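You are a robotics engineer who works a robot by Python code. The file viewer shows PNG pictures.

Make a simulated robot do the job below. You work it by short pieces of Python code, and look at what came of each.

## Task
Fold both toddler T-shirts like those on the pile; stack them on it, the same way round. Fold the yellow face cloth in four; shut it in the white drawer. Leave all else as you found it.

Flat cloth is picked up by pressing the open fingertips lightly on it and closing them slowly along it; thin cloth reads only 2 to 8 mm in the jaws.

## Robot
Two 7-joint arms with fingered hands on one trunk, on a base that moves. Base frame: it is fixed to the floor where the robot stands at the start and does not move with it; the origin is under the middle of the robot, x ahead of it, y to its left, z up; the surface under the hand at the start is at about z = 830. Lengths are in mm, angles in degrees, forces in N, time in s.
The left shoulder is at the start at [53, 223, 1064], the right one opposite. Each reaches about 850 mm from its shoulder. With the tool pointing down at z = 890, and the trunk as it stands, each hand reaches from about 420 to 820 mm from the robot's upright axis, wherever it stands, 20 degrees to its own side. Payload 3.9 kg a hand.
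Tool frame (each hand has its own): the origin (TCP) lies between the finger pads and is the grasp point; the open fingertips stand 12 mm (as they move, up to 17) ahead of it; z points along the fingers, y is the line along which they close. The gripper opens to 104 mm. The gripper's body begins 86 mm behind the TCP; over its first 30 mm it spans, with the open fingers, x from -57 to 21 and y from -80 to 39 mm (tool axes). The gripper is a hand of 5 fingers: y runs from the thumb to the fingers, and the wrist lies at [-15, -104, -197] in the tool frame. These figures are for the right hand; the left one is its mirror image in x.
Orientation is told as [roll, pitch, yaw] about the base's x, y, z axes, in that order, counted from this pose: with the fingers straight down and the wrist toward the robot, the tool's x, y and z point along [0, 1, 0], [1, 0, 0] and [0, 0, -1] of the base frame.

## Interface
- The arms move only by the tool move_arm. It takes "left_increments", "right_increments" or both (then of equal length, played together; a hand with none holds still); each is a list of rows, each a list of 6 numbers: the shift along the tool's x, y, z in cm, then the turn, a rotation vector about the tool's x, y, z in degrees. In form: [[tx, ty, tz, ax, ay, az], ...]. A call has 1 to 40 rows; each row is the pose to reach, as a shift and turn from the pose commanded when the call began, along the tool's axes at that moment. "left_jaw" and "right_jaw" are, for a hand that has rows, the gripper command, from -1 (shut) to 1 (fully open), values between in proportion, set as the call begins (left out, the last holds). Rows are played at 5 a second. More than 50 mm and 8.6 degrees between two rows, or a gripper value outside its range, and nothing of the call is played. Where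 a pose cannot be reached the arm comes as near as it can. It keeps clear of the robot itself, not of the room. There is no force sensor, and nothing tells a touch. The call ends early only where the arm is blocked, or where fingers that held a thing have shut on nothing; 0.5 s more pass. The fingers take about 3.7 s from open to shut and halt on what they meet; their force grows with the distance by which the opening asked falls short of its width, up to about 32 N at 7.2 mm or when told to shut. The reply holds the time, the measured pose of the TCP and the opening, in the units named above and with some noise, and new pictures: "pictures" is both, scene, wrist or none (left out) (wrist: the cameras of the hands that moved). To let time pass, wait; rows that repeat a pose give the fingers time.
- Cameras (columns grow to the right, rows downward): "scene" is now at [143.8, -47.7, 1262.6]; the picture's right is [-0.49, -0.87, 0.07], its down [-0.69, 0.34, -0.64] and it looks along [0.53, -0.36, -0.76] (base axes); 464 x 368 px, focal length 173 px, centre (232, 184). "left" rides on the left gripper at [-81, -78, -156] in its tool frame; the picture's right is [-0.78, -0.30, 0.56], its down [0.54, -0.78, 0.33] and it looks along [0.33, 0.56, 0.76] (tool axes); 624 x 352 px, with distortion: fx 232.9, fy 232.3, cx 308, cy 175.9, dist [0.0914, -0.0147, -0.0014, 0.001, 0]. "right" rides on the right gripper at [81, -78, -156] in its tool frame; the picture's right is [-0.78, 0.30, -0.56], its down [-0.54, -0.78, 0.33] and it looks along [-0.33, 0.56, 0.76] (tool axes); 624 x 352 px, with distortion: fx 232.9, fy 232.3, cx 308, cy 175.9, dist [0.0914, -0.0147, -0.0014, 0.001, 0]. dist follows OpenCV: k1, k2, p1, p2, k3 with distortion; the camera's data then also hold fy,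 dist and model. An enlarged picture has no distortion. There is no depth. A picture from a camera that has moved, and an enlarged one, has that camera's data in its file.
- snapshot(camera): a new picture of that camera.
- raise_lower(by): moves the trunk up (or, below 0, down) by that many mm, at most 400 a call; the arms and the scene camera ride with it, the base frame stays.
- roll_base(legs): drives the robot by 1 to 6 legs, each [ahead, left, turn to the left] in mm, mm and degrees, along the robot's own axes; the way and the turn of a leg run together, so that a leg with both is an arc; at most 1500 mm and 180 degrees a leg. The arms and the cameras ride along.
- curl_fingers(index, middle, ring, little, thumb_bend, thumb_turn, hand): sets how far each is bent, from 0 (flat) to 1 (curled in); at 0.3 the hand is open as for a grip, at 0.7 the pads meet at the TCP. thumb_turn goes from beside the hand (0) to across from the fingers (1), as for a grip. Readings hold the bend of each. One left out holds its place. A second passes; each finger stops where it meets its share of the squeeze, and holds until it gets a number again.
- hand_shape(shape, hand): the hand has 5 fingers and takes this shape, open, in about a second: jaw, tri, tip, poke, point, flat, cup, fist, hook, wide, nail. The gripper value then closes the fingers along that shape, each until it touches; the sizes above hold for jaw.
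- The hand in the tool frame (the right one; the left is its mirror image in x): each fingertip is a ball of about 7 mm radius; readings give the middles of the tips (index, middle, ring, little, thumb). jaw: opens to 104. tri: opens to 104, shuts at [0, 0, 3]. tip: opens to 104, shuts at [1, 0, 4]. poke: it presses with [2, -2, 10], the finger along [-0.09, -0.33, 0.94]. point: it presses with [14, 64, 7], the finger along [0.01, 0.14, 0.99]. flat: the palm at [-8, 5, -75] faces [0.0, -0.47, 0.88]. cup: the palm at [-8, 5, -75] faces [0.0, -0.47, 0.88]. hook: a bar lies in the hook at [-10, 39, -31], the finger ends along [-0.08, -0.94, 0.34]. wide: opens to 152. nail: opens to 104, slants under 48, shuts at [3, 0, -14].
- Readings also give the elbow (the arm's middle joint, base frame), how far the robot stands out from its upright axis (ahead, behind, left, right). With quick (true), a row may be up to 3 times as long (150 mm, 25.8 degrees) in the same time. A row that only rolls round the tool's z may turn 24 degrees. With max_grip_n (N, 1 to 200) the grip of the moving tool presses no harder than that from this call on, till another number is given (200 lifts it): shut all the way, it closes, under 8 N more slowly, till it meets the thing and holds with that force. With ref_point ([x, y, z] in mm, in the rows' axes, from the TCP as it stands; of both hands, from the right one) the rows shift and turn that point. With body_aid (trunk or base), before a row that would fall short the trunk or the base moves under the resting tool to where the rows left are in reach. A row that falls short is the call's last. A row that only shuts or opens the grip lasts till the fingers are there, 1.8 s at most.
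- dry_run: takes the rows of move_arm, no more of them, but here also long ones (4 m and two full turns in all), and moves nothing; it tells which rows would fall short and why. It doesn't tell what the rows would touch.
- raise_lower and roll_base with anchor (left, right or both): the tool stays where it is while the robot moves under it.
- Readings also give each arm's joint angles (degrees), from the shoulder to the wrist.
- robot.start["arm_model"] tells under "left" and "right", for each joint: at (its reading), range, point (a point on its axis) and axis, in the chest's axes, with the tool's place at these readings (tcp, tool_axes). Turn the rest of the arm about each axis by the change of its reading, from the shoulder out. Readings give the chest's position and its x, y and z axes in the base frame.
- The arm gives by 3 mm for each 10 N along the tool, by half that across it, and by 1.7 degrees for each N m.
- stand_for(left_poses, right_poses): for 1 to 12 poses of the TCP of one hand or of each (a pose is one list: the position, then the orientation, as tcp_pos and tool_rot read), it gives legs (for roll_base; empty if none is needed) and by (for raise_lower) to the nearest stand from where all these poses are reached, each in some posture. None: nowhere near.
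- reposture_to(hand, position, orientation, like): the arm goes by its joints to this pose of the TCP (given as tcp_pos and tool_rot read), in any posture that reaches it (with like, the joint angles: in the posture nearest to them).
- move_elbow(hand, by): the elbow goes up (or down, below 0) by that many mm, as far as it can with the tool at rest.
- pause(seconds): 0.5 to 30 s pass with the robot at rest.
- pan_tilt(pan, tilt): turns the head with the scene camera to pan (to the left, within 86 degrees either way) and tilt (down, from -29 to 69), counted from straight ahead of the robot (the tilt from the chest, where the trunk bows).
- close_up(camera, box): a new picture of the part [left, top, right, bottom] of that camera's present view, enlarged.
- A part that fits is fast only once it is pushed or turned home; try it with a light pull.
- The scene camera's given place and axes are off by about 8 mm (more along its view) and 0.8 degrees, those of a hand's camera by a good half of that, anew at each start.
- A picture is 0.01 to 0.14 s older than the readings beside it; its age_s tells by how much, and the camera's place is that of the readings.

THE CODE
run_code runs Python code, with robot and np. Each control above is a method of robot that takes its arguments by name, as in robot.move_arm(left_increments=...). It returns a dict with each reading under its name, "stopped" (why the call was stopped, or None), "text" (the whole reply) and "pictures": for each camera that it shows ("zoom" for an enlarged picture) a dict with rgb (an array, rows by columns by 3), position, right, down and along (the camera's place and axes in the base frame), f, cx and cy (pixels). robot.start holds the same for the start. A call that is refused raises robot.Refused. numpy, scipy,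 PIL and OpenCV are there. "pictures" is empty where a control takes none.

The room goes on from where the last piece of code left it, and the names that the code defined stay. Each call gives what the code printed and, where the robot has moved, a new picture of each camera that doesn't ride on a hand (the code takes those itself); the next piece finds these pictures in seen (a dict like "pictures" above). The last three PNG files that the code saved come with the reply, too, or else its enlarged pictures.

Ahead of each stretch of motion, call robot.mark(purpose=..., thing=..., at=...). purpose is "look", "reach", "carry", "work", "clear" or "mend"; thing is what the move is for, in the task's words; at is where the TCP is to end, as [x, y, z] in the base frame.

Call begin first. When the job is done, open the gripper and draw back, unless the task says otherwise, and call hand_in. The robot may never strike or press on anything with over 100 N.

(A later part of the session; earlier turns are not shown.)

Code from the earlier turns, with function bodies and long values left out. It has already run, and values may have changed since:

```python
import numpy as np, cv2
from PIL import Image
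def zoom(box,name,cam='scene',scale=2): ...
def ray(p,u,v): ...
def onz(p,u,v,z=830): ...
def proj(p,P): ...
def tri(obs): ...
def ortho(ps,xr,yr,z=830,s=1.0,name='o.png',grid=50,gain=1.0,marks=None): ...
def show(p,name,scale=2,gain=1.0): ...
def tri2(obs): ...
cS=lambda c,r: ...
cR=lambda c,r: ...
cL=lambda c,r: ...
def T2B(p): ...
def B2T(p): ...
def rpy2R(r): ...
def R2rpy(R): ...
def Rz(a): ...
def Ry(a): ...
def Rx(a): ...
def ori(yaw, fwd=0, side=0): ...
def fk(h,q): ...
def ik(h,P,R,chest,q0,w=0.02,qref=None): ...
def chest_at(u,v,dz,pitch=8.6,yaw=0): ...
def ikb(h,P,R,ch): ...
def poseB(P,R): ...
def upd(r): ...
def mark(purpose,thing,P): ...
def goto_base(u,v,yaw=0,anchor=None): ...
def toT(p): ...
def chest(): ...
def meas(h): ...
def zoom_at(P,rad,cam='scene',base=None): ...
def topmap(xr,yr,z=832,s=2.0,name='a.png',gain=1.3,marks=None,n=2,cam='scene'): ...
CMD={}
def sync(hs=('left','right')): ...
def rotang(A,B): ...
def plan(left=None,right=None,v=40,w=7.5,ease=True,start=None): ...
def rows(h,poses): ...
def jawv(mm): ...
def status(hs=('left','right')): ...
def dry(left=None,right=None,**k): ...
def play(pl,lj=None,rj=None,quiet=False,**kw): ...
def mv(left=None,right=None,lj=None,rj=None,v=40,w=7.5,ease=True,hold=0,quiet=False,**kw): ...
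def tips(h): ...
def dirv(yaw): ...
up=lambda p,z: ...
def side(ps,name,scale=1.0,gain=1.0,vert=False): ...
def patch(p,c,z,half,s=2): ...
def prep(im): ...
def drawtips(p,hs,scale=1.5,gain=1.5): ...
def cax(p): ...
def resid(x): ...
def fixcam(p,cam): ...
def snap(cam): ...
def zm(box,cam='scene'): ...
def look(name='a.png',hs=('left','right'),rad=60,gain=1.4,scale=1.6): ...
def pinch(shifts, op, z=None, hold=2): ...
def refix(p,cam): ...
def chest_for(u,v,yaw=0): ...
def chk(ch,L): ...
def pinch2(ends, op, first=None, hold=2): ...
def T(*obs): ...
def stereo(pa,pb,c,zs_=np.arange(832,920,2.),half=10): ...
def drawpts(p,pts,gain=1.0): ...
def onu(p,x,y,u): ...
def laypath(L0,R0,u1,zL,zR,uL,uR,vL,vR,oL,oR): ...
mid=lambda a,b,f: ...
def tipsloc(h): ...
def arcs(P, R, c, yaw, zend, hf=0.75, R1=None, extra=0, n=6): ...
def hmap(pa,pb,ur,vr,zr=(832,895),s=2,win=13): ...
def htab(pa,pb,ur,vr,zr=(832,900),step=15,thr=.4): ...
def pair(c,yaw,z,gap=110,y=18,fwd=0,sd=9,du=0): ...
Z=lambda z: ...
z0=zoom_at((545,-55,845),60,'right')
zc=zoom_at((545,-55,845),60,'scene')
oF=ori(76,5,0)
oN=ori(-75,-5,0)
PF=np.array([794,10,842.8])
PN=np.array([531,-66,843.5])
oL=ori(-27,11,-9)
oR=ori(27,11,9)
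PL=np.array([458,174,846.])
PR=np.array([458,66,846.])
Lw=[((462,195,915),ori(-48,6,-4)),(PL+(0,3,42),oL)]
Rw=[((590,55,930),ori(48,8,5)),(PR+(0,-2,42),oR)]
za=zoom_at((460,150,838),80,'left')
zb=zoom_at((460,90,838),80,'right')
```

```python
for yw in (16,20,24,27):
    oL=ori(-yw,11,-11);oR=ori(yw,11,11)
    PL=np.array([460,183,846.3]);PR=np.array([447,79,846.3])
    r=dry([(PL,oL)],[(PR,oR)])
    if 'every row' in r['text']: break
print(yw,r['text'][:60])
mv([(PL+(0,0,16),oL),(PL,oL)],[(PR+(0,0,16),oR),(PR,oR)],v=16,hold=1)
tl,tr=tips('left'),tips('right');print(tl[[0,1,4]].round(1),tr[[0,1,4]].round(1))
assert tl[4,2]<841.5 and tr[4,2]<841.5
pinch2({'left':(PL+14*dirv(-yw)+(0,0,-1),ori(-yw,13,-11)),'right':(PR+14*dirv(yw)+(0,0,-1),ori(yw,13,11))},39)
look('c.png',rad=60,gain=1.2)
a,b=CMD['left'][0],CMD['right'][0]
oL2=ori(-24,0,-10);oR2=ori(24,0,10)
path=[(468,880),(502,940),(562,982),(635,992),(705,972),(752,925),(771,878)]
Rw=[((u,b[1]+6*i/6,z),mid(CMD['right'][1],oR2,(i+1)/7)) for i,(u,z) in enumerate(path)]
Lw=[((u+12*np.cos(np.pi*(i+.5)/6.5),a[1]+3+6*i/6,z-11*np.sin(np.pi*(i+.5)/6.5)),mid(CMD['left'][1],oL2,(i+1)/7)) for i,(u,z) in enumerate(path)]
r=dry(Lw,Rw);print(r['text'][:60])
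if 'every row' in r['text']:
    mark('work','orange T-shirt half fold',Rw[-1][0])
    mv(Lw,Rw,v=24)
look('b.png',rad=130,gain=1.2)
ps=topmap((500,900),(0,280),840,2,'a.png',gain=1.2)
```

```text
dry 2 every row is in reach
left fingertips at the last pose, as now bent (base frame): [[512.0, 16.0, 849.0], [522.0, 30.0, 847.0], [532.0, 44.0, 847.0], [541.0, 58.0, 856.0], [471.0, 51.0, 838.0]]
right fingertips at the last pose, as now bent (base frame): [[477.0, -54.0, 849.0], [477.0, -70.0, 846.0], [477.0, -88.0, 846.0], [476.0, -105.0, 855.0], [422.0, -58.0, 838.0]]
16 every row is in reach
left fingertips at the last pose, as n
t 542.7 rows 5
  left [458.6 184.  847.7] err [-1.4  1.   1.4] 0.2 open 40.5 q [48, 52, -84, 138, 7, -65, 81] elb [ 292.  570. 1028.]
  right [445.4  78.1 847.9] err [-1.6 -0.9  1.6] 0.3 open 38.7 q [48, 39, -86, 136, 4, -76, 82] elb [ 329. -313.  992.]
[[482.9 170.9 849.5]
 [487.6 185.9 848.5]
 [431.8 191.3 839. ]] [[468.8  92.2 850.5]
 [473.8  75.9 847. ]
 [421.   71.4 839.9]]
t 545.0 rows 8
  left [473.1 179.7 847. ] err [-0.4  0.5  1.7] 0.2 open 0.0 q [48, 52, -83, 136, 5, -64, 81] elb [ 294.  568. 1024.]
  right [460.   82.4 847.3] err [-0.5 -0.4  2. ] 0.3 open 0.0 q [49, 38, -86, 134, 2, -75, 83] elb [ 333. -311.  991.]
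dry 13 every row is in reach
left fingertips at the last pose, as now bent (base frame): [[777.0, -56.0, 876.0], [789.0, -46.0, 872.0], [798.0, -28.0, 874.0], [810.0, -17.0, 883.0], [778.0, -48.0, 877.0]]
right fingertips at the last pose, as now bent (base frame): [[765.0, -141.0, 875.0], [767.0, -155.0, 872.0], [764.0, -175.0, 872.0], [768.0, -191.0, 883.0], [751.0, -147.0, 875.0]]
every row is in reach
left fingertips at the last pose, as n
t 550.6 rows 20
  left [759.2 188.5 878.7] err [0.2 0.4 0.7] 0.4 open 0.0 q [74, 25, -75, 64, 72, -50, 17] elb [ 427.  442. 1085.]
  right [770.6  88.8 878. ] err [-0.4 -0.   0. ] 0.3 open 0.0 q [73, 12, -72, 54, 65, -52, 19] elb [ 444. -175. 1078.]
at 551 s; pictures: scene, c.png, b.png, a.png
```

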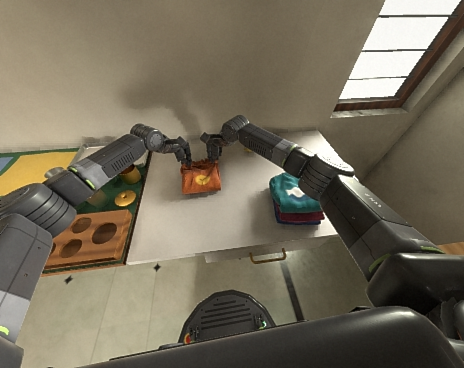

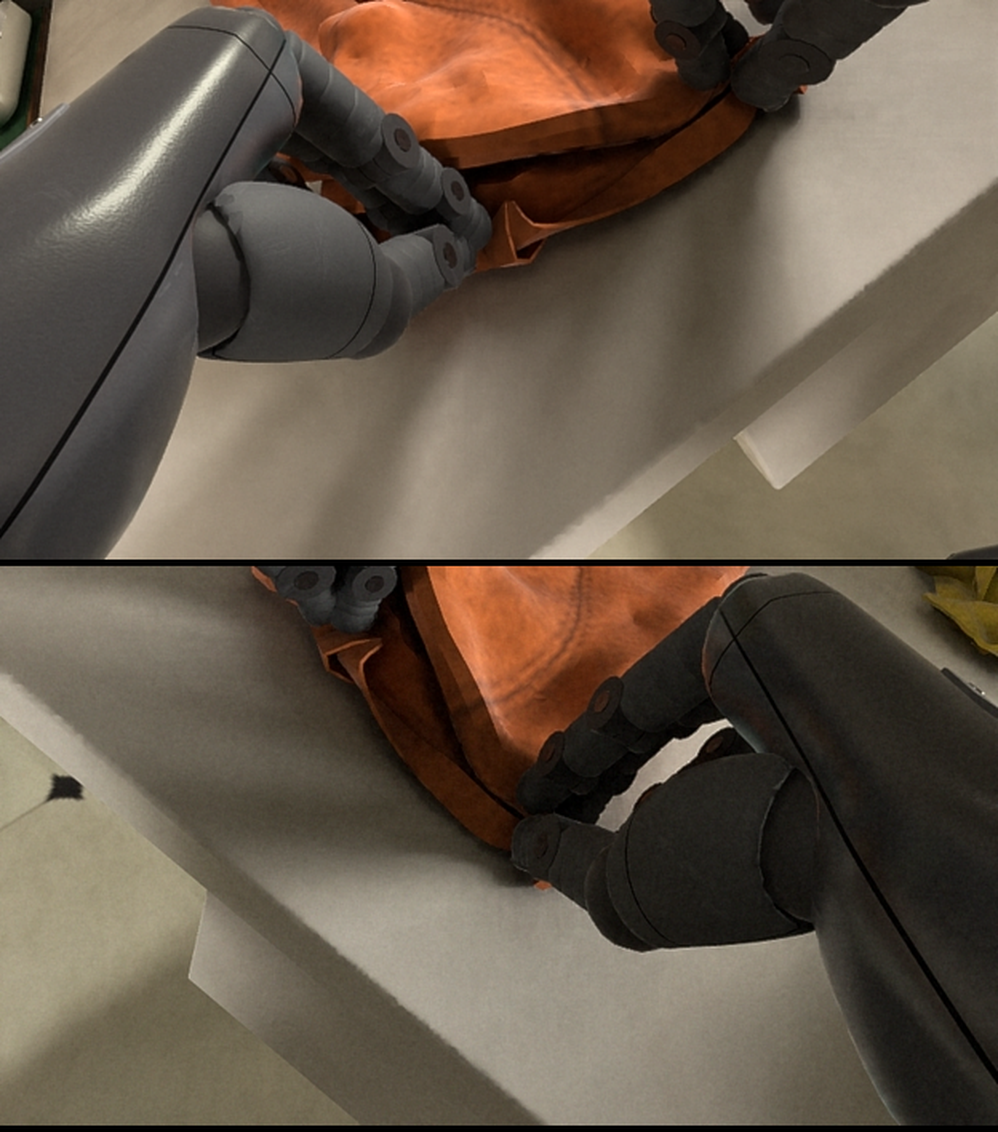

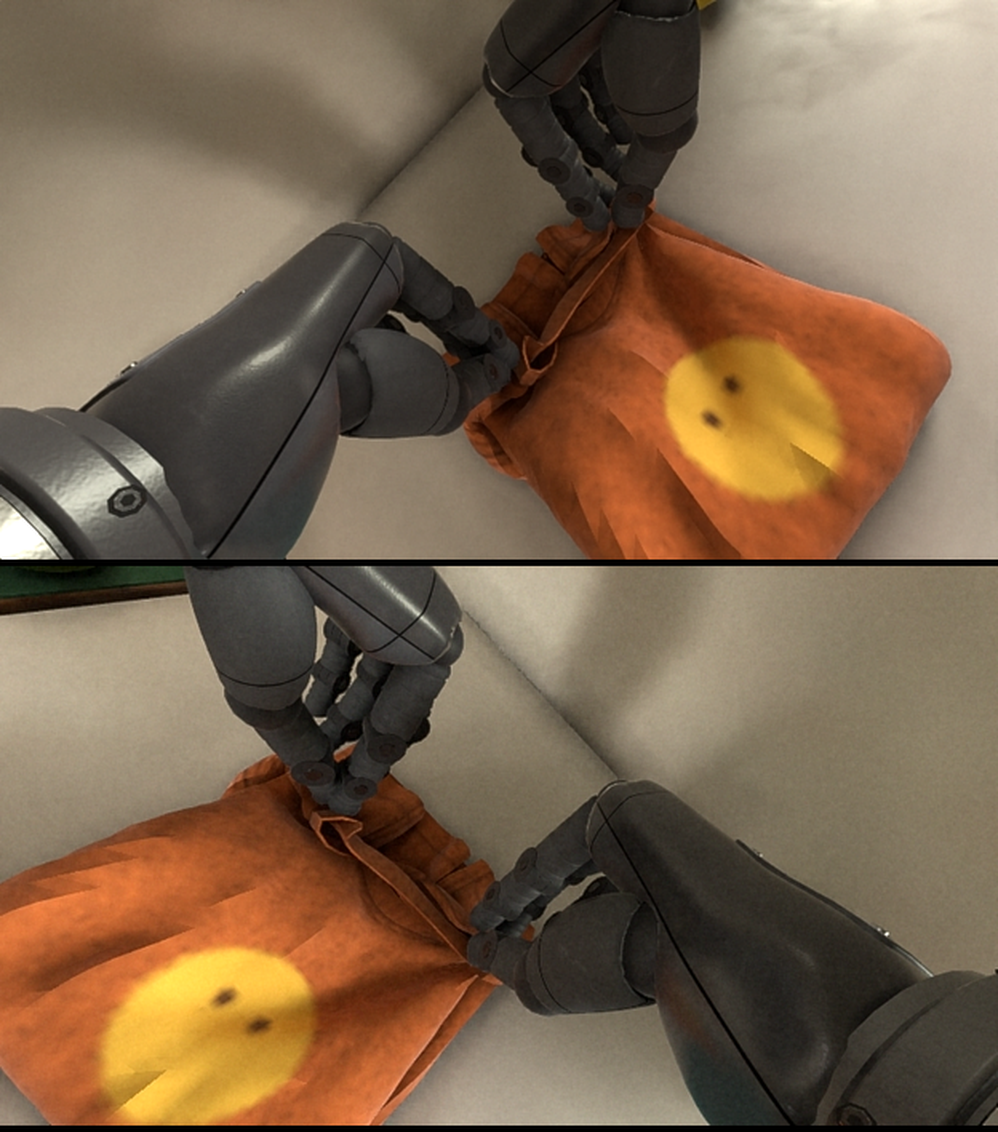

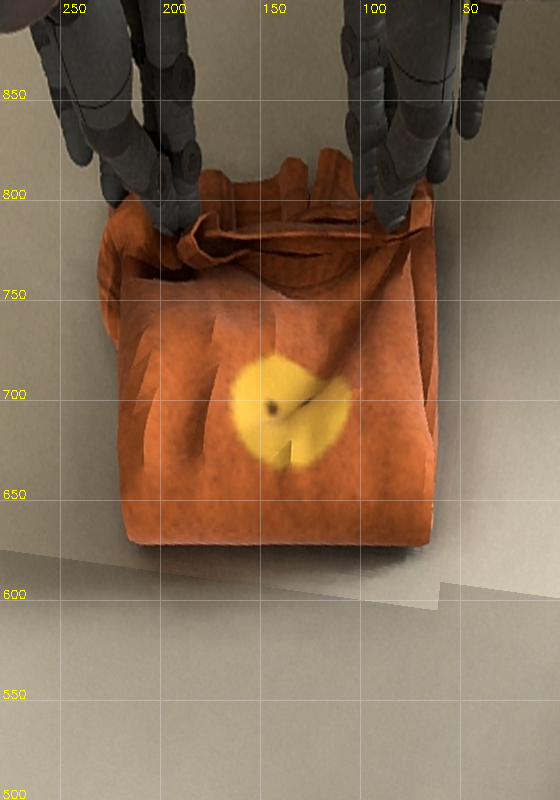

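```python
a,b=CMD['left'][0],CMD['right'][0]
L1=[(a+(16,0,-7),oL2)];R1=[(b+(8,0,-8),oR2)]
oL3=ori(-24,14,-5);oR3=ori(24,14,5)
L2=[((800,183,866),mid(oL2,oL3,.4)),((852,178,861),oL3),((850,184,905),oL3)]
R2=[((803,86,865),mid(oR2,oR3,.4)),((852,80,860),oR3),((850,76,905),oR3)]
r=dry(L1+L2,R1+R2);print(r['text'][:200])
if 'every row' in r['text']:
    mv(L1,R1,v=10,quiet=True)
    mark('clear','orange T-shirt',R2[-1][0])
    play({'left':[CMD['left']]*3,'right':[CMD['right']]*3},lj=30,rj=30,quiet=True)
    mv(L2,R2,v=15)
za=zoom_at((770,140,855),110,'left');zb=zoom_at((770,140,855),110,'right');zc=zoom_at((730,140,855),110,'scene')
side([za,zb],'b.png',1.6,1.3,True);show(zc,'c.png',2,1.3)
ps=topmap((540,900),(0,280),845,2,'a.png',gain=1.2)
```

```text
dry 5 every row is in reach
left fingertips at the last pose, as now bent (base frame): [[863.0, -87.0, 903.0], [876.0, -78.0, 902.0], [884.0, -59.0, 903.0], [894.0, -48.0, 915.0], [864.0, -79.0, 904.0]]
right fingertips at the last pose, as now bent (base frame): [[837.0, -177.0, 903.0], [840.0, -191.0, 901.0], [837.0, -211.0, 902.0], [838.0, -226.0, 914.0], [824.0, -183.0, 900.0]]
every row is in reach
left fingertips at the last pose, as now bent (base frame): [[863.0, -87.0, 903.0], [876.0, -78.0, 902.0], [884.0, -59.0, 903.0], [894.0, -48.0, 915.0], [864.0, -79.0, 904.0]]
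ri
t 555.5 rows 10
  left [850.1 184.5 906.2] err [0.1 0.5 1.2] 0.3 open 29.1 q [76, 15, -73, 44, 74, -36, 1] elb [ 446.  391. 1093.]
  right [850.4  74.9 904.9] err [ 0.4 -1.1 -0.1] 0.2 open 31.2 q [75, 7, -67, 39, 64, -37, 6] elb [ 451. -145. 1086.]
at 555 s; pictures: scene, b.png, c.png, a.png
```

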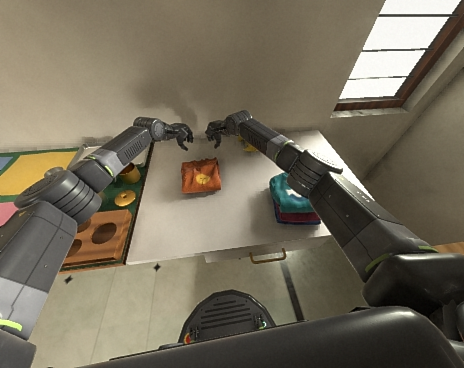

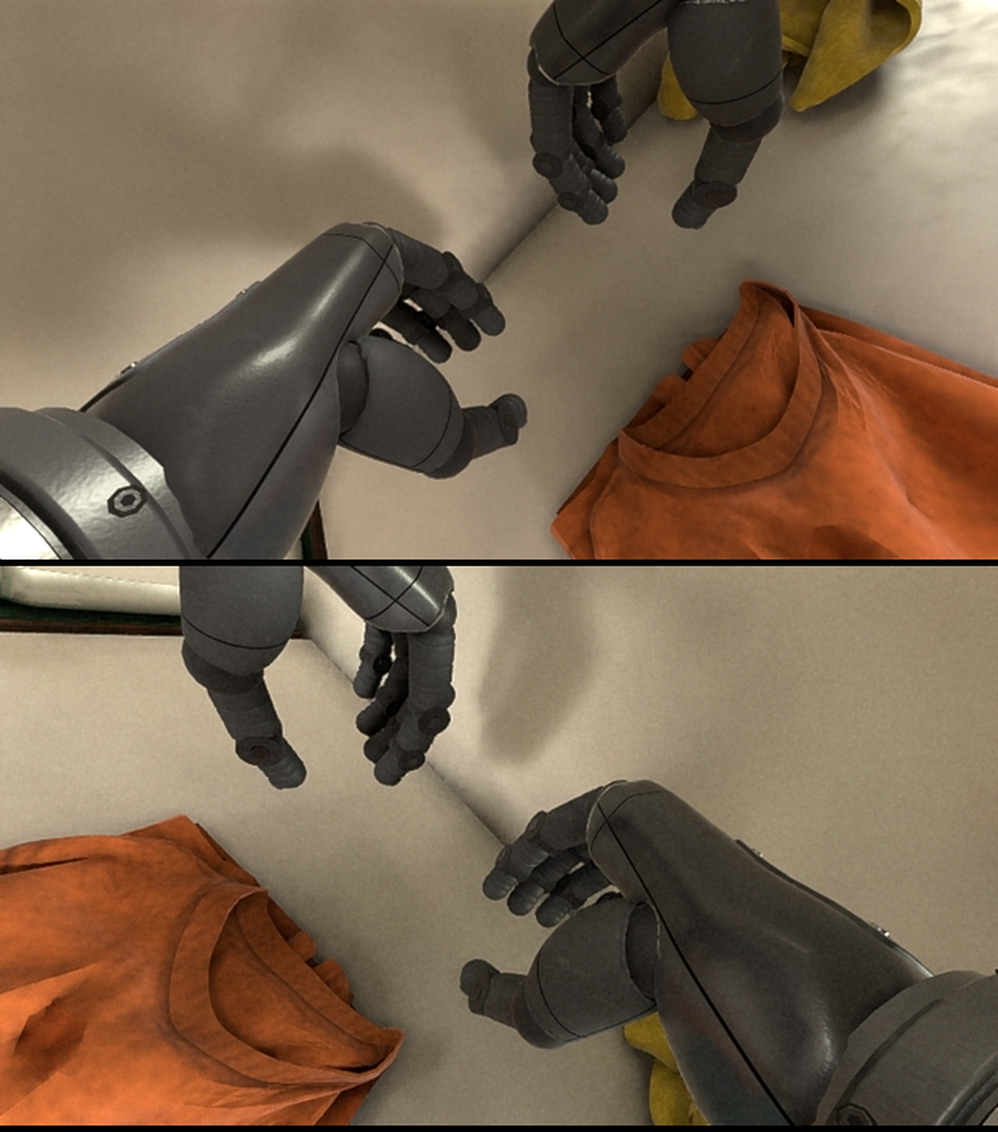

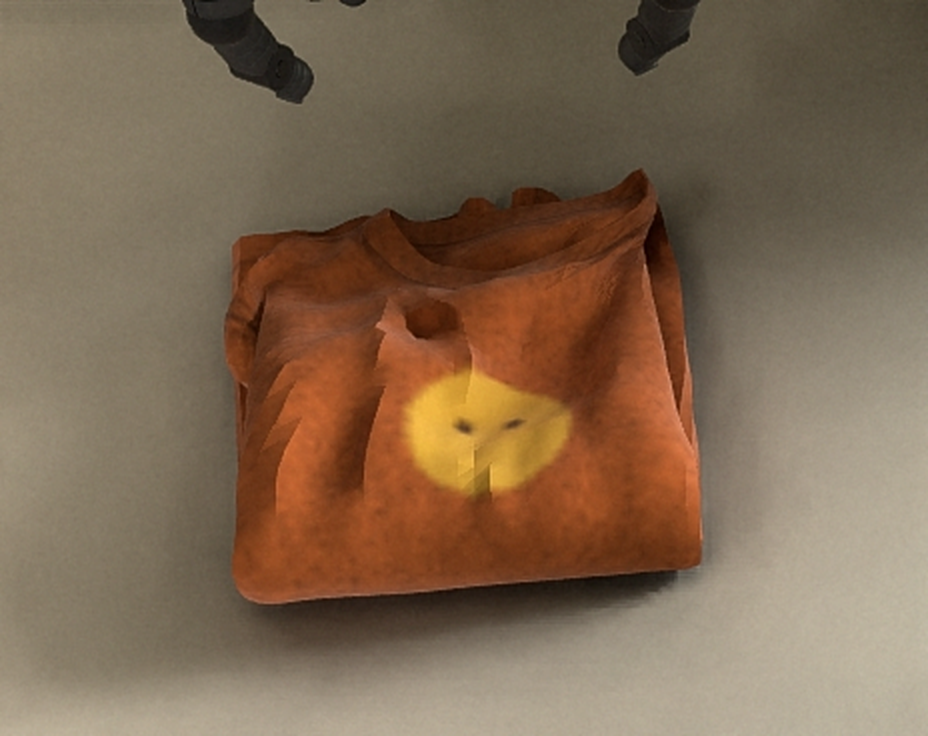

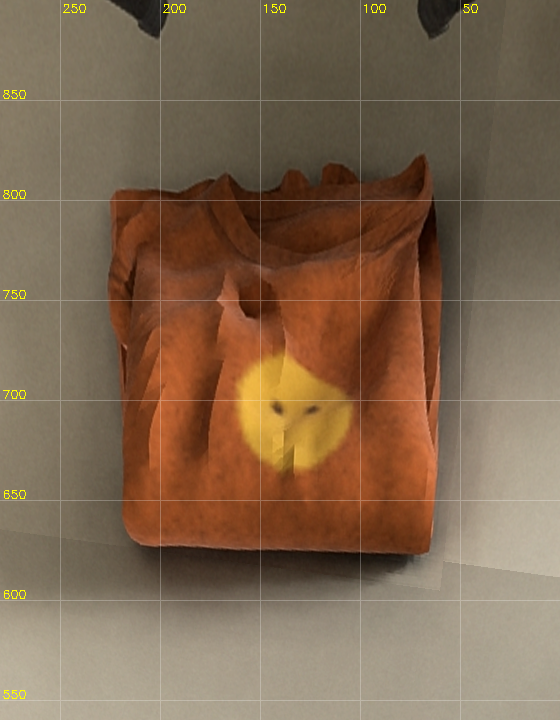

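```python
oL=ori(-15,-4,-10);oR=ori(15,-4,10);oLe=ori(-15,-14,-10);oRe=ori(15,-14,10)
PL=np.array([794,191,846.]);PR=np.array([796,88,846.])
r=dry([(PL,oL),(PL-21*dirv(-15),oLe)],[(PR,oR),(PR-21*dirv(15),oRe)]);print(r['text'][:200])
mark('reach','folded orange T-shirt',PR)
if 'every row' not in r['text']:
    mv([((790,192,905),oL)],[((790,84,905),oR)],lj=48,rj=48,quiet=True)
    goto_base(150,100);sync()
mv([(PL+(4,1,40),oL),(PL+(0,0,16),oL),(PL,oL)],[(PR+(4,-1,40),oR),(PR+(0,0,16),oR),(PR,oR)],lj=48,rj=48,v=16,hold=1)
print(tips('left')[[0,1,4]].round(1),tips('right')[[0,1,4]].round(1))
look('b.png',rad=60,gain=1.3)
ps=topmap((540,900),(0,280),845,2,'a.png',gain=1.2)
```

```text
dry 6 every row is in reach
left fingertips at the last pose, as now bent (base frame): [[811.0, -62.0, 839.0], [819.0, -47.0, 836.0], [829.0, -33.0, 837.0], [842.0, -21.0, 845.0], [777.0, -33.0, 849.0]]
right fingertips at the last pose, as now bent (base frame): [[785.0, -149.0, 838.0], [783.0, -166.0, 835.0], [784.0, -183.0, 835.0], [787.0, -200.0, 844.0], [741.0, -153.0, 849.0]]
every row is in reach
left fingertips at the last pose, as now bent (base frame): [[811.0, -62.0, 839.0], [819.0, -47.0, 836.0], [829.0, -33.0, 837.0], [842.0, -21.0, 845.0], [777.0, -33.0, 849.0]]
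ri
t 557.6 rows 9
  left [794.1 191.7 847.8] err [0.1 0.7 1.8] 0.2 open 46.2 q [75, 15, -76, 45, 71, -50, 17] elb [ 444.  388. 1083.]
  right [795.9  87.7 847.1] err [-0.1 -0.3  1.1] 0.1 open 48.0 q [74, 3, -71, 36, 64, -51, 20] elb [ 450. -121. 1080.]
[[821.7 177.7 842.5]
 [827.2 193.7 839.4]
 [762.8 199.2 846.9]] [[824.1 101.7 842. ]
 [828.1  86.1 839.4]
 [764.8  80.5 846.9]]
at 558 s; pictures: scene, b.png, a.png
```

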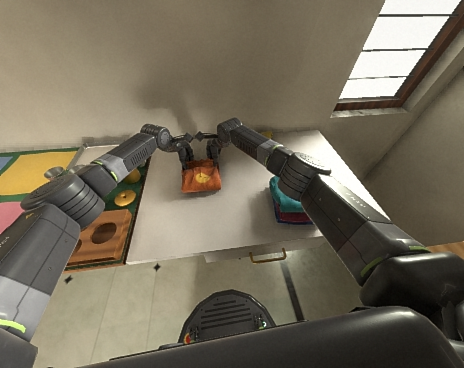

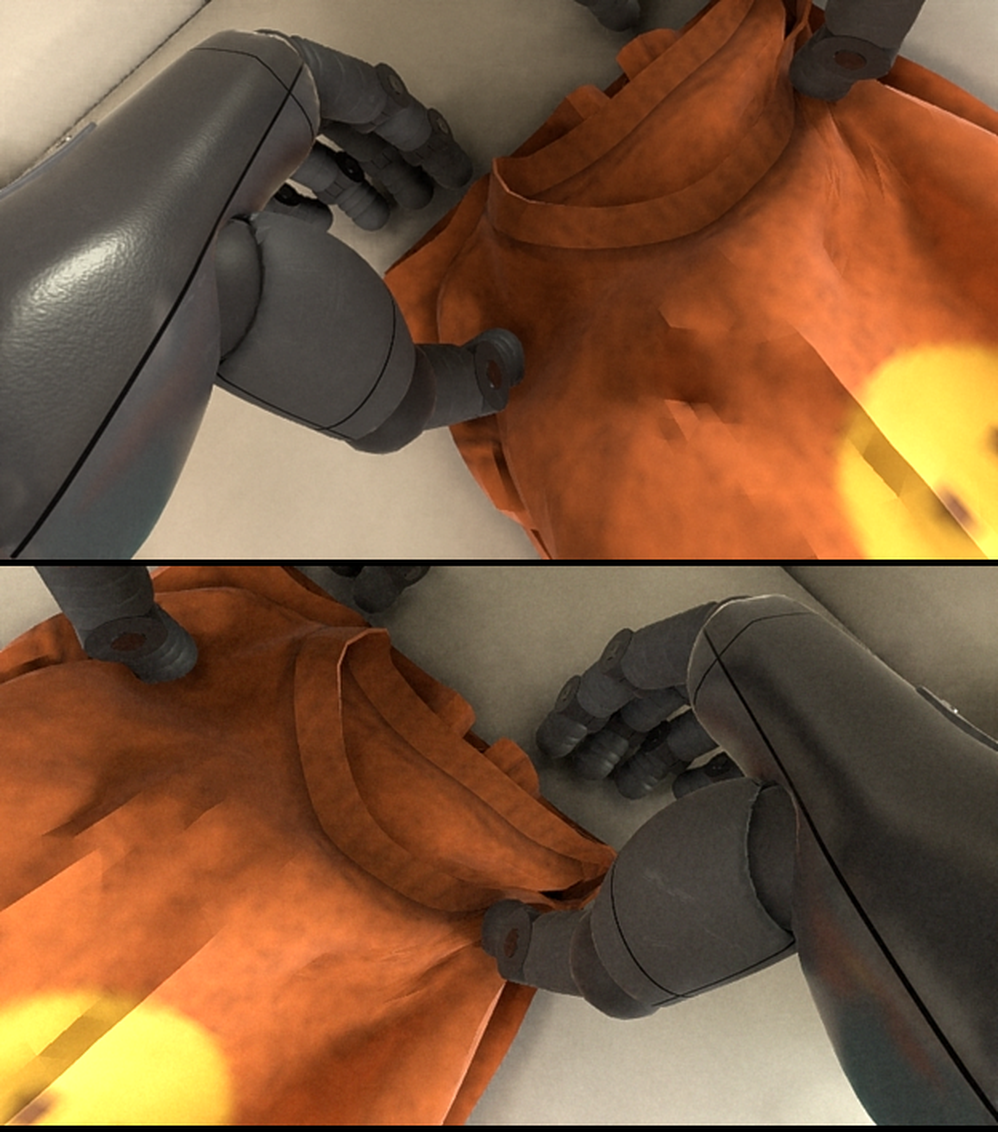

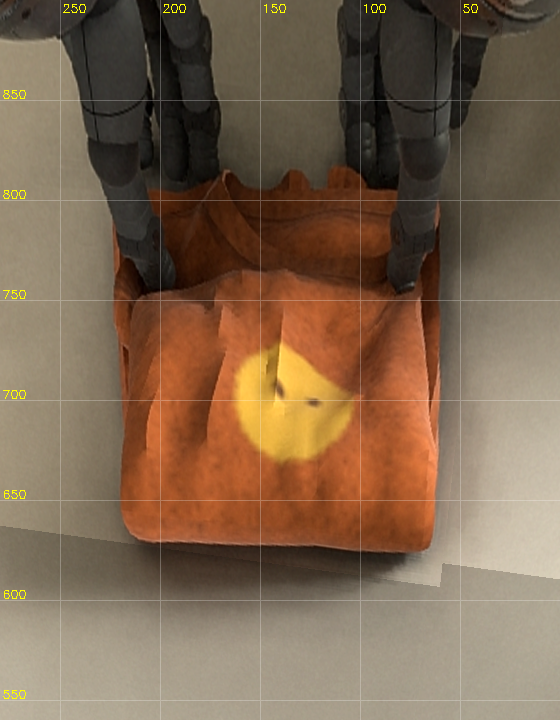

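```python
pinch2({'left':(PL-21*dirv(-15)+(0,0,-.3),oLe),'right':(PR-21*dirv(15)+(0,0,-.3),oRe)},48)
a,b=CMD['left'][0],CMD['right'][0]
mark('carry','folded orange T-shirt',b+(-115,0,190))
oLh=ori(-18,0,-10);oRh=ori(18,0,10)
D=[(-8,0,35),(-40,0,90),(-85,0,140),(-120,0,200)]
mv([(a+d,mid(oLe,oLh,i/3)) for i,d in enumerate(D)],[(b+d,mid(oRe,oRh,i/3)) for i,d in enumerate(D)],v=22,hold=2)
za=zoom_at((650,140,940),130,'left');zb=zoom_at((650,140,940),130,'right');zc=zoom_at((660,140,950),160,'scene')
side([za,zb],'b.png',1.6,1.3,True);show(zc,'c.png',2,1.3)
pt=zoom_at((550,-210,880),130,'scene');ortho([pt],(400,700),(-350,-70),880,2.5,'a.png',gain=1.1)
```

```text
t 560.9 rows 10
  left [773.5 197.1 848.2] err [-0.2  0.7  2.5] 0.2 open 0.0 q [77, 11, -75, 38, 75, -61, 14] elb [ 450.  369. 1093.]
  right [776.5  82.1 847. ] err [ 0.7 -0.5  1.3] 0.2 open 0.0 q [77, -3, -69, 23, 69, -60, 12] elb [ 453.  -88. 1098.]
t 564.0 rows 14
  left [ 652.9  196.4 1046.5] err [-0.9 -0.   0.8] 0.3 open 0.0 q [88, 39, -73, 100, 71, -72, 45] elb [ 401.  515. 1162.]
  right [ 654.9   81.9 1045.8] err [-0.8 -0.6  0.1] 0.4 open 0.0 q [85, 27, -69, 95, 64, -76, 51] elb [ 435. -254. 1147.]
at 566 s; pictures: scene, b.png, c.png, a.png
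```

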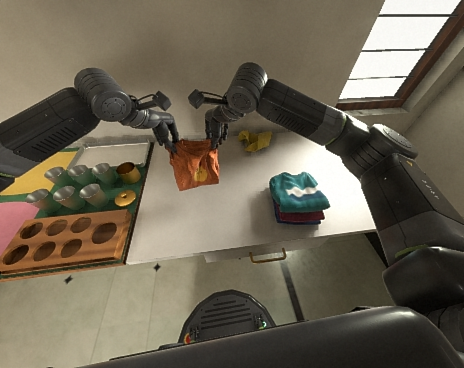

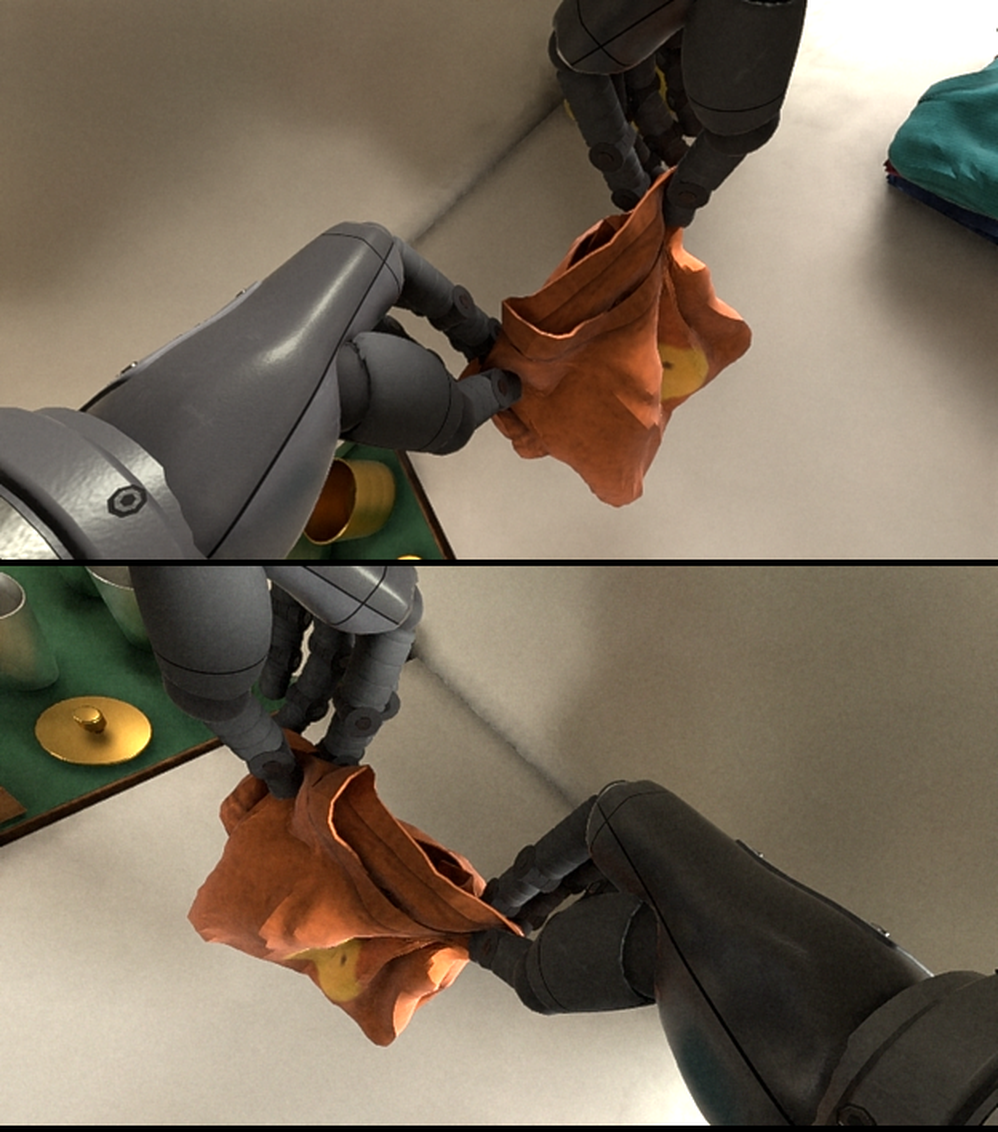

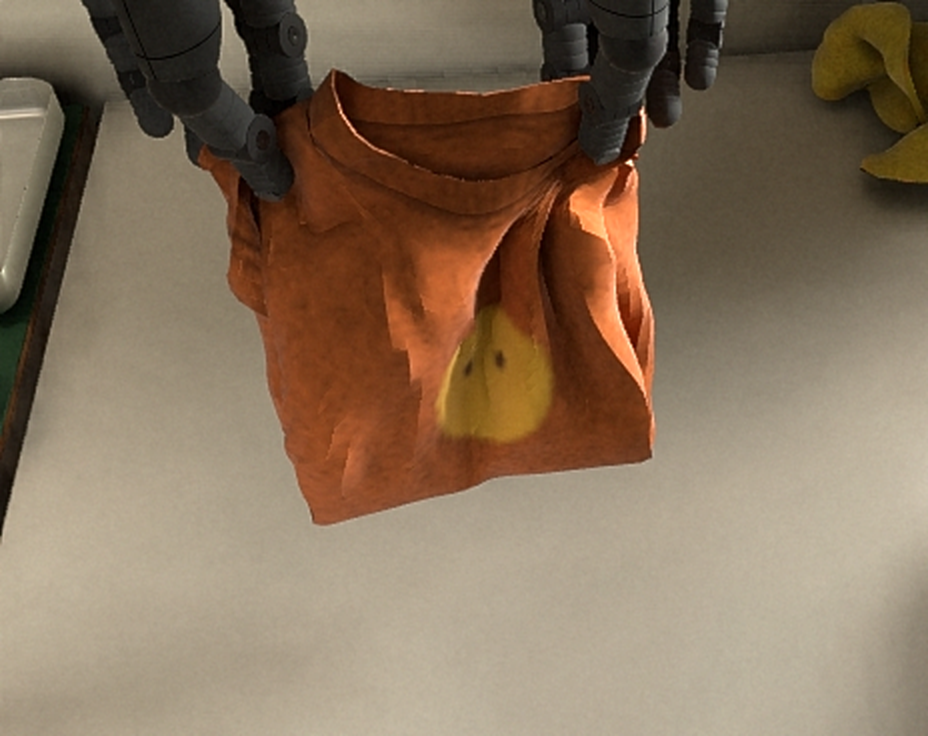

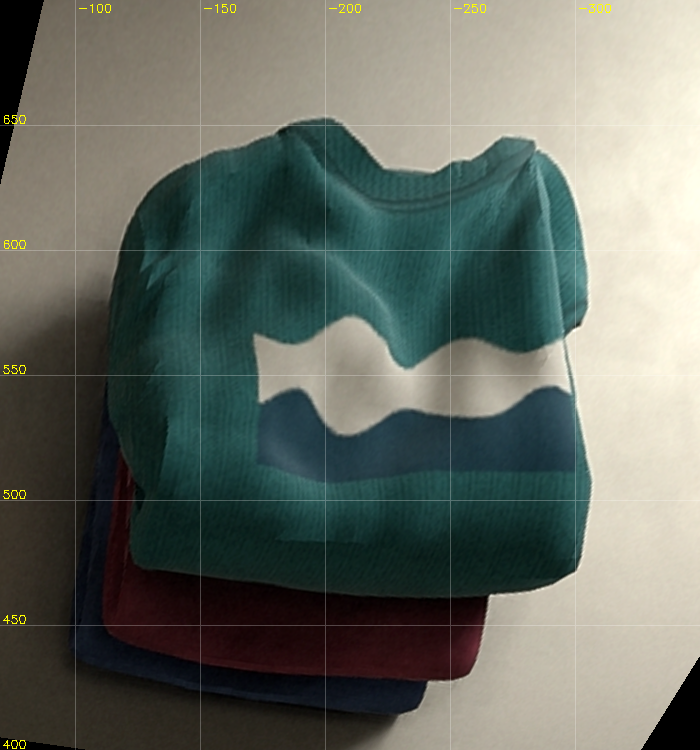

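```python
mark('carry','folded orange T-shirt',(485,-262,1075))
mv([(CMD['left'][0]+(-10,0,32),oLh)],[(CMD['right'][0]+(-10,0,32),oRh)],v=20,quiet=True)
goto_base(116,-113);sync()
W=[pair((565,-150),-3,1080,gap=114,du=-4),pair((490,-204),-5,1078,gap=114,y=23,du=-5)]
r=dry([w[0] for w in W],[w[1] for w in W]);print(r['text'][:60])
mv([w[0] for w in W],[w[1] for w in W],v=22,hold=3)
za=zoom_at((490,-205,960),130,'left');zb=zoom_at((490,-205,960),130,'right');zc=zoom_at((500,-205,930),170,'scene')
side([za,zb],'b.png',1.6,1.2,True);show(zc,'a.png',2,1.2)
```

```text
base [ 118. -116.    0.] -0.5 None
dry 7 every row is in reach
left fingertips at the last pose, as now bent (base frame): [[423.0, -296.0, 1074.0], [433.0, -288.0, 1072.0], [445.0, -268.0, 1073.0], [458.0, -257.0, 1083.0], [416.0, -282.0, 1075.0]]
right fingertips at the last pose, as now bent (base frame): [[392.0, -387.0, 1074.0], [388.0, -405.0, 1071.0], [387.0, -422.0, 1073.0], [389.0, -438.0, 1083.0], [378.0, -393.0, 1075.0]]
every row is in reach
left fingertips at the last pose, as n
t 572.7 rows 14
  left [ 492.7 -146.4 1077.1] err [ 0.3  0.6 -0.9] 0.2 open 0.0 q [94, 26, -72, 122, 70, -83, 70] elb [ 439.  235. 1190.]
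  right [ 487.6 -260.2 1077.5] err [ 0.1  0.8 -0.5] 0.4 open 0.0 q [86, 58, -60, 134, 78, -83, 60] elb [ 322. -607. 1165.]
at 573 s; pictures: scene, b.png, a.png
```

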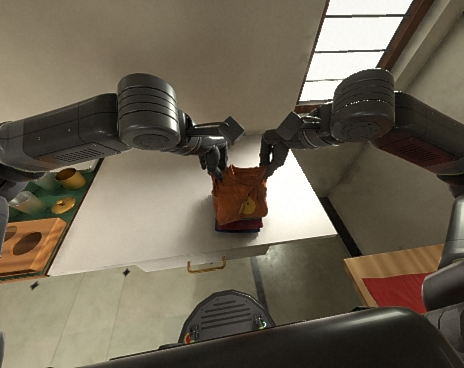

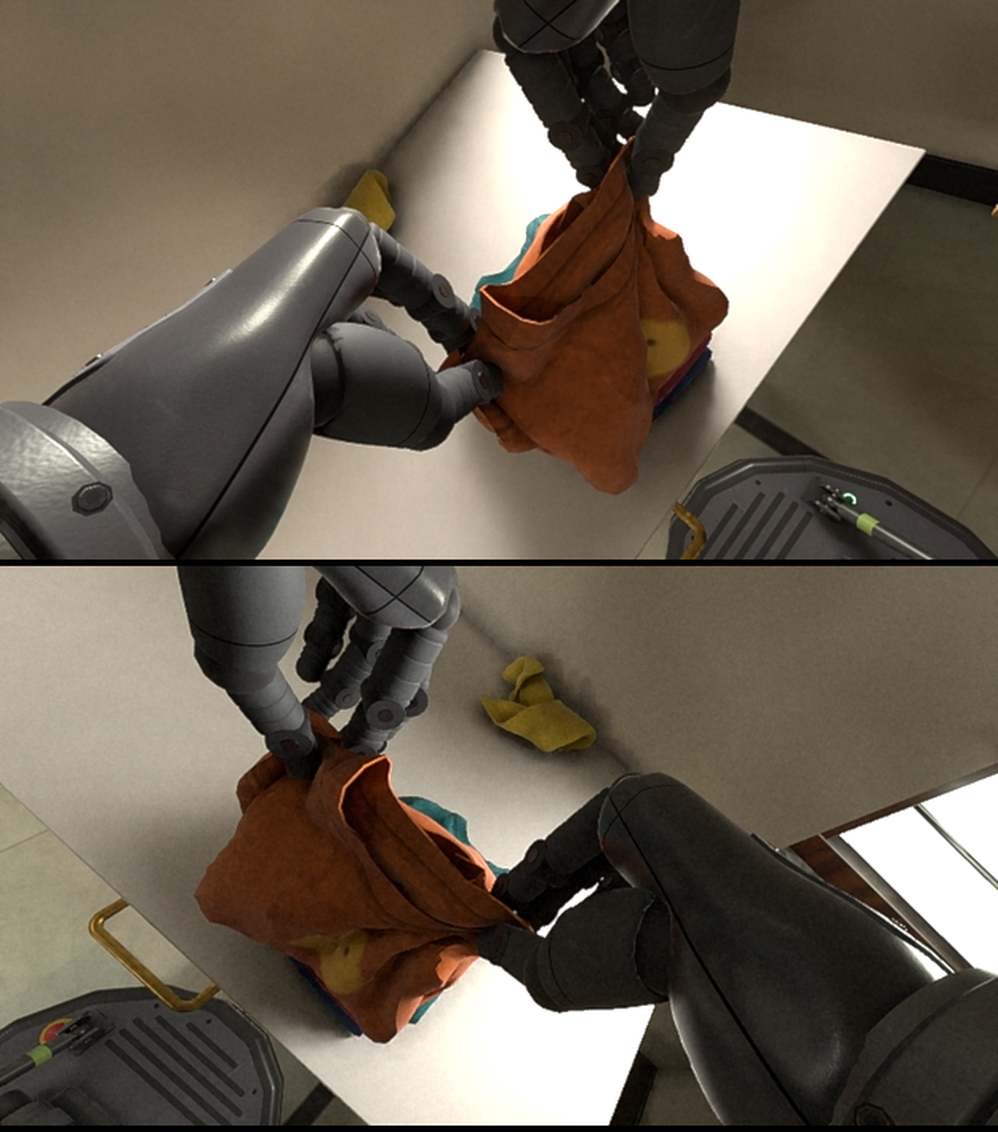

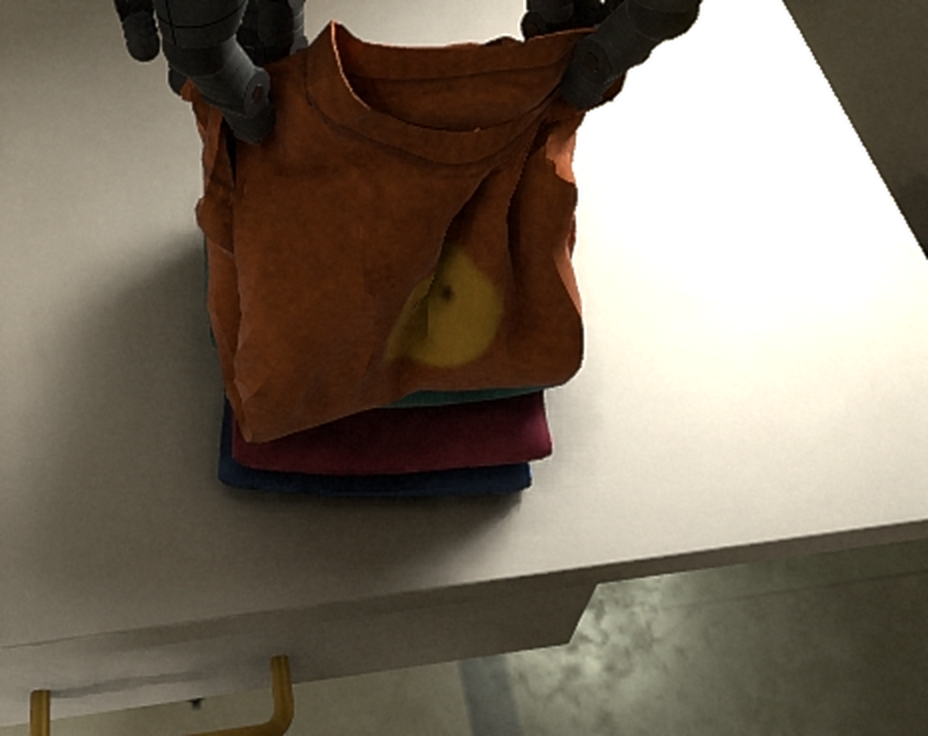

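```python
A=T((za,622,492,1.6),(zb,210,922-570,1.6),(zc,250,442,2))
B=T((za,726,305,1.6),(zb,385,1042-570,1.6),(zc,578,378,2))
g=dict(gap=114,du=-4)
W=[pair((492,-204),-5,1043,y=23,**g),pair((529,-207),-5,1019,y=21,**g),pair((564,-210),-5,986,y=19,**g),pair((589,-212),-5,948,y=17,fwd=-4,**g),pair((599,-213),-5,910,y=16,fwd=-8,**g)]
mark('carry','folded orange T-shirt',W[-1][1][0])
mv([w[0] for w in W],[w[1] for w in W],v=16)
za=zoom_at((530,-205,900),130,'left');zb=zoom_at((530,-205,900),130,'right');zc=zoom_at((520,-205,890),140,'scene')
side([za,zb],'b.png',1.6,1.2,True);show(zc,'c.png',2,1.2)
pp=topmap((400,700),(-350,-70),900,2.5,'a.png',gain=1.1)
```

```text
[ 421.5 -131.6  944.8] [0.8, 3.2, 2.5]
[ 435.8 -270.1  940.7] [2.2, 2.0, 1.1]
t 576.4 rows 15
  left [ 602.2 -155.2  909.4] err [ 0.3  0.9 -0.6] 0.3 open 0.0 q [79, 20, -83, 95, 58, -70, 60] elb [ 443.  202. 1104.]
  right [ 596.1 -269.6  910. ] err [0.  0.3 0. ] 0.3 open 0.0 q [70, 49, -72, 110, 60, -70, 53] elb [ 349. -572. 1094.]
at 578 s; pictures: scene, b.png, c.png, a.png
```

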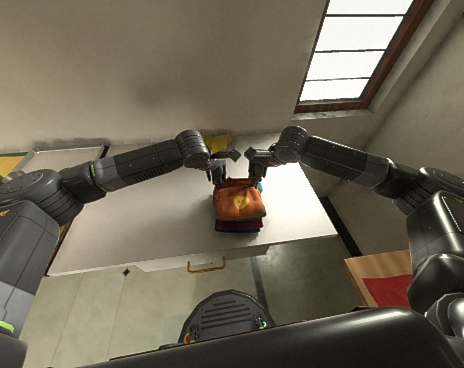

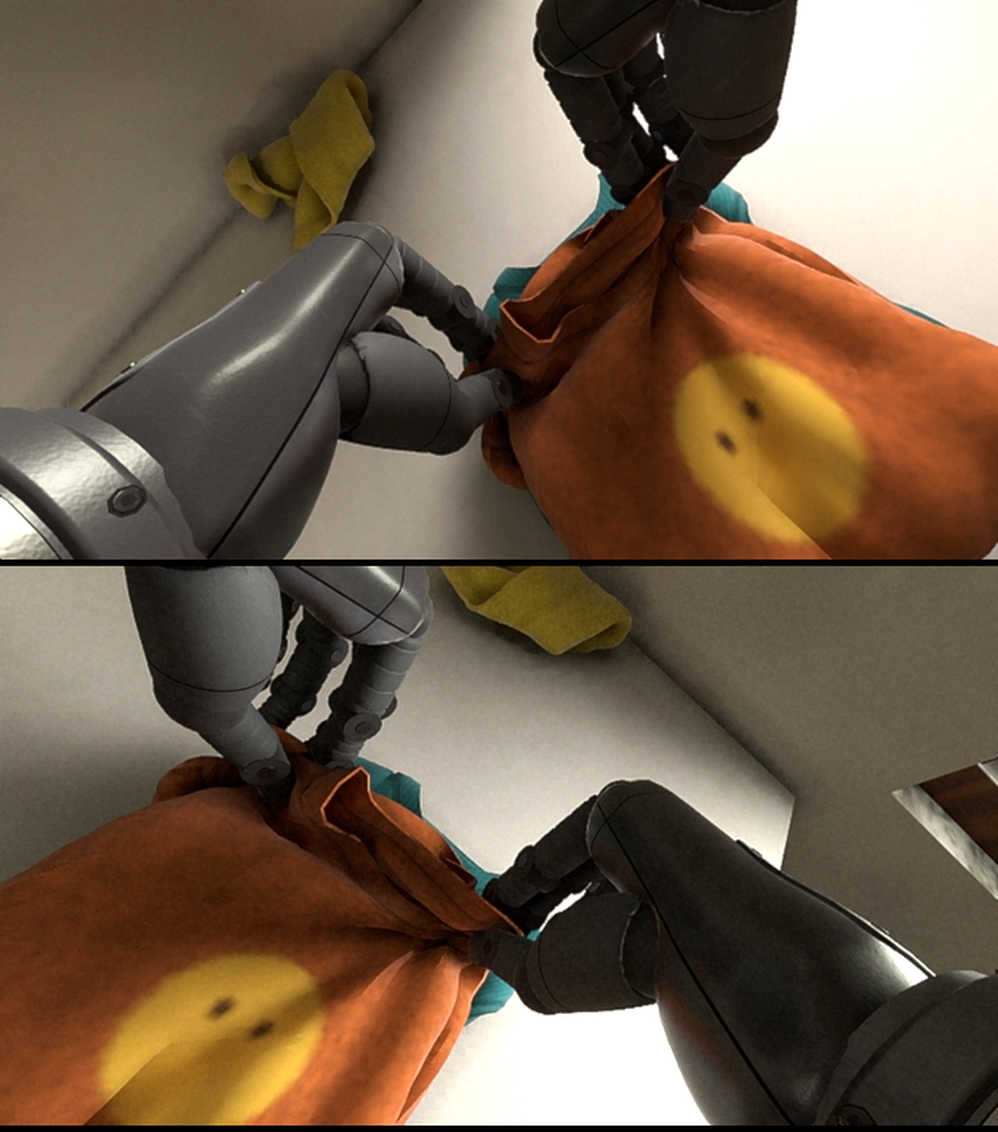

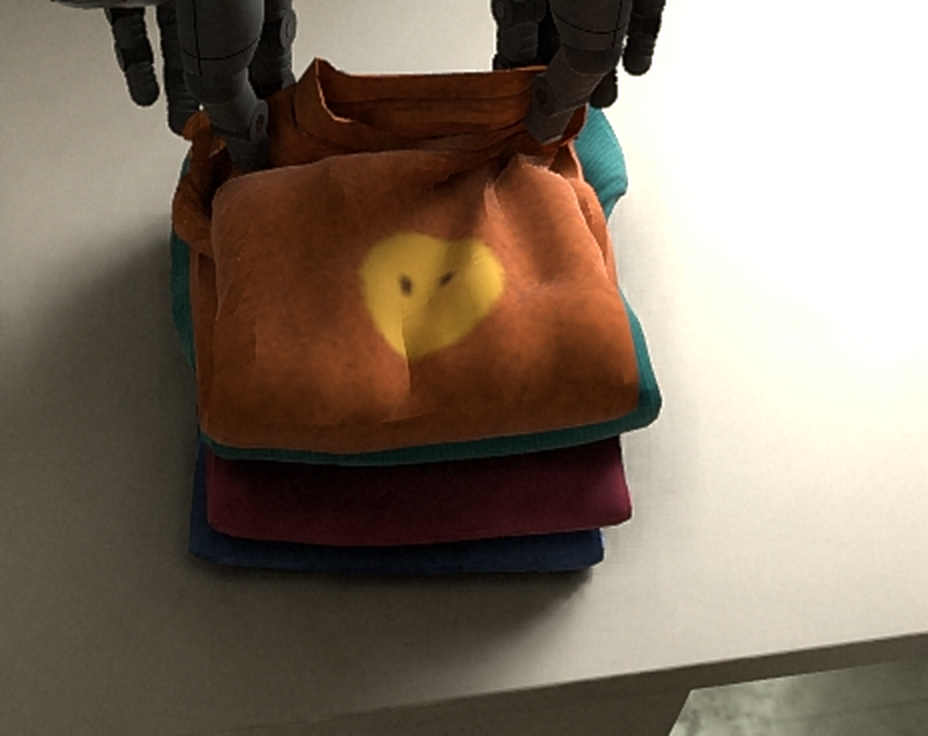

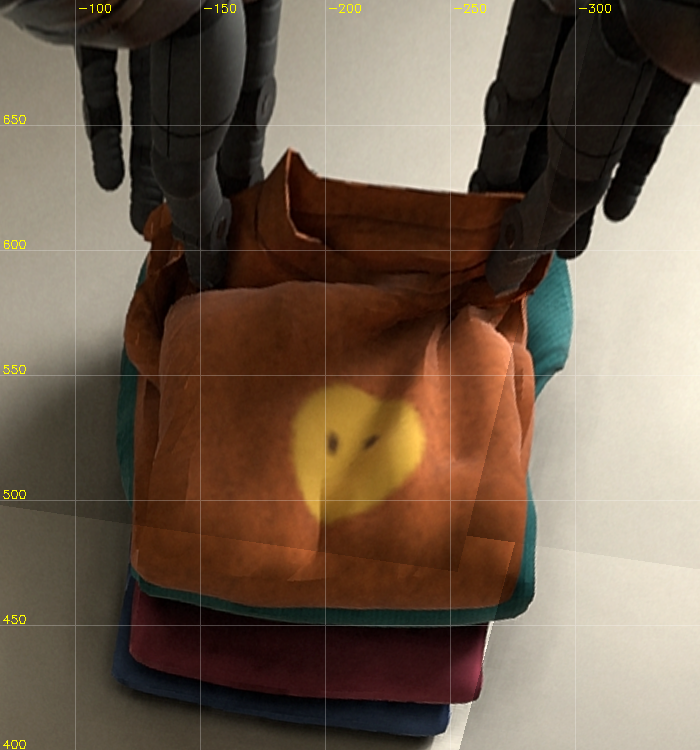

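```python
mark('clear','folded orange T-shirt',(690,-285,965))
e=pair((618,-215),-5,913,y=15,fwd=-6,du=-3,gap=108)
n=7;pl={h:[(CMD[h][0]+(e[i][0]-CMD[h][0])*(k+1)/n,mid(CMD[h][1],e[i][1],(k+1)/n)) for k in range(n)] for i,h in enumerate(('left','right'))}
play(pl,lj=40,rj=40,quiet=True)
W=[pair((645,-218),-5,915,y=15,fwd=-2,gap=108),pair((690,-222),-5,910,y=15,fwd=4,gap=112),pair((700,-215),-5,965,y=18,fwd=6,gap=140)]
mv([w[0] for w in W],[w[1] for w in W],v=14)
za=zoom_at((560,-205,900),150,'left');zb=zoom_at((560,-205,900),150,'right');zc=zoom_at((540,-205,890),140,'scene')
side([za,zb],'b.png',1.6,1.2,True);show(zc,'c.png',2,1.2)
pp=topmap((400,700),(-350,-70),900,2.5,'a.png',gain=1.1)
```

```text
t 583.1 rows 11
  left [ 705.9 -144.3  964.8] err [-0.2  0.9 -0.2] 0.1 open 40.8 q [82, 20, -81, 83, 57, -57, 48] elb [ 447.  203. 1125.]
  right [ 694.4 -284.1  964.8] err [ 0.5  0.6 -0.2] 0.3 open 40.2 q [74, 46, -70, 97, 59, -59, 42] elb [ 364. -563. 1107.]
at 583 s; pictures: scene, b.png, c.png, a.png
```

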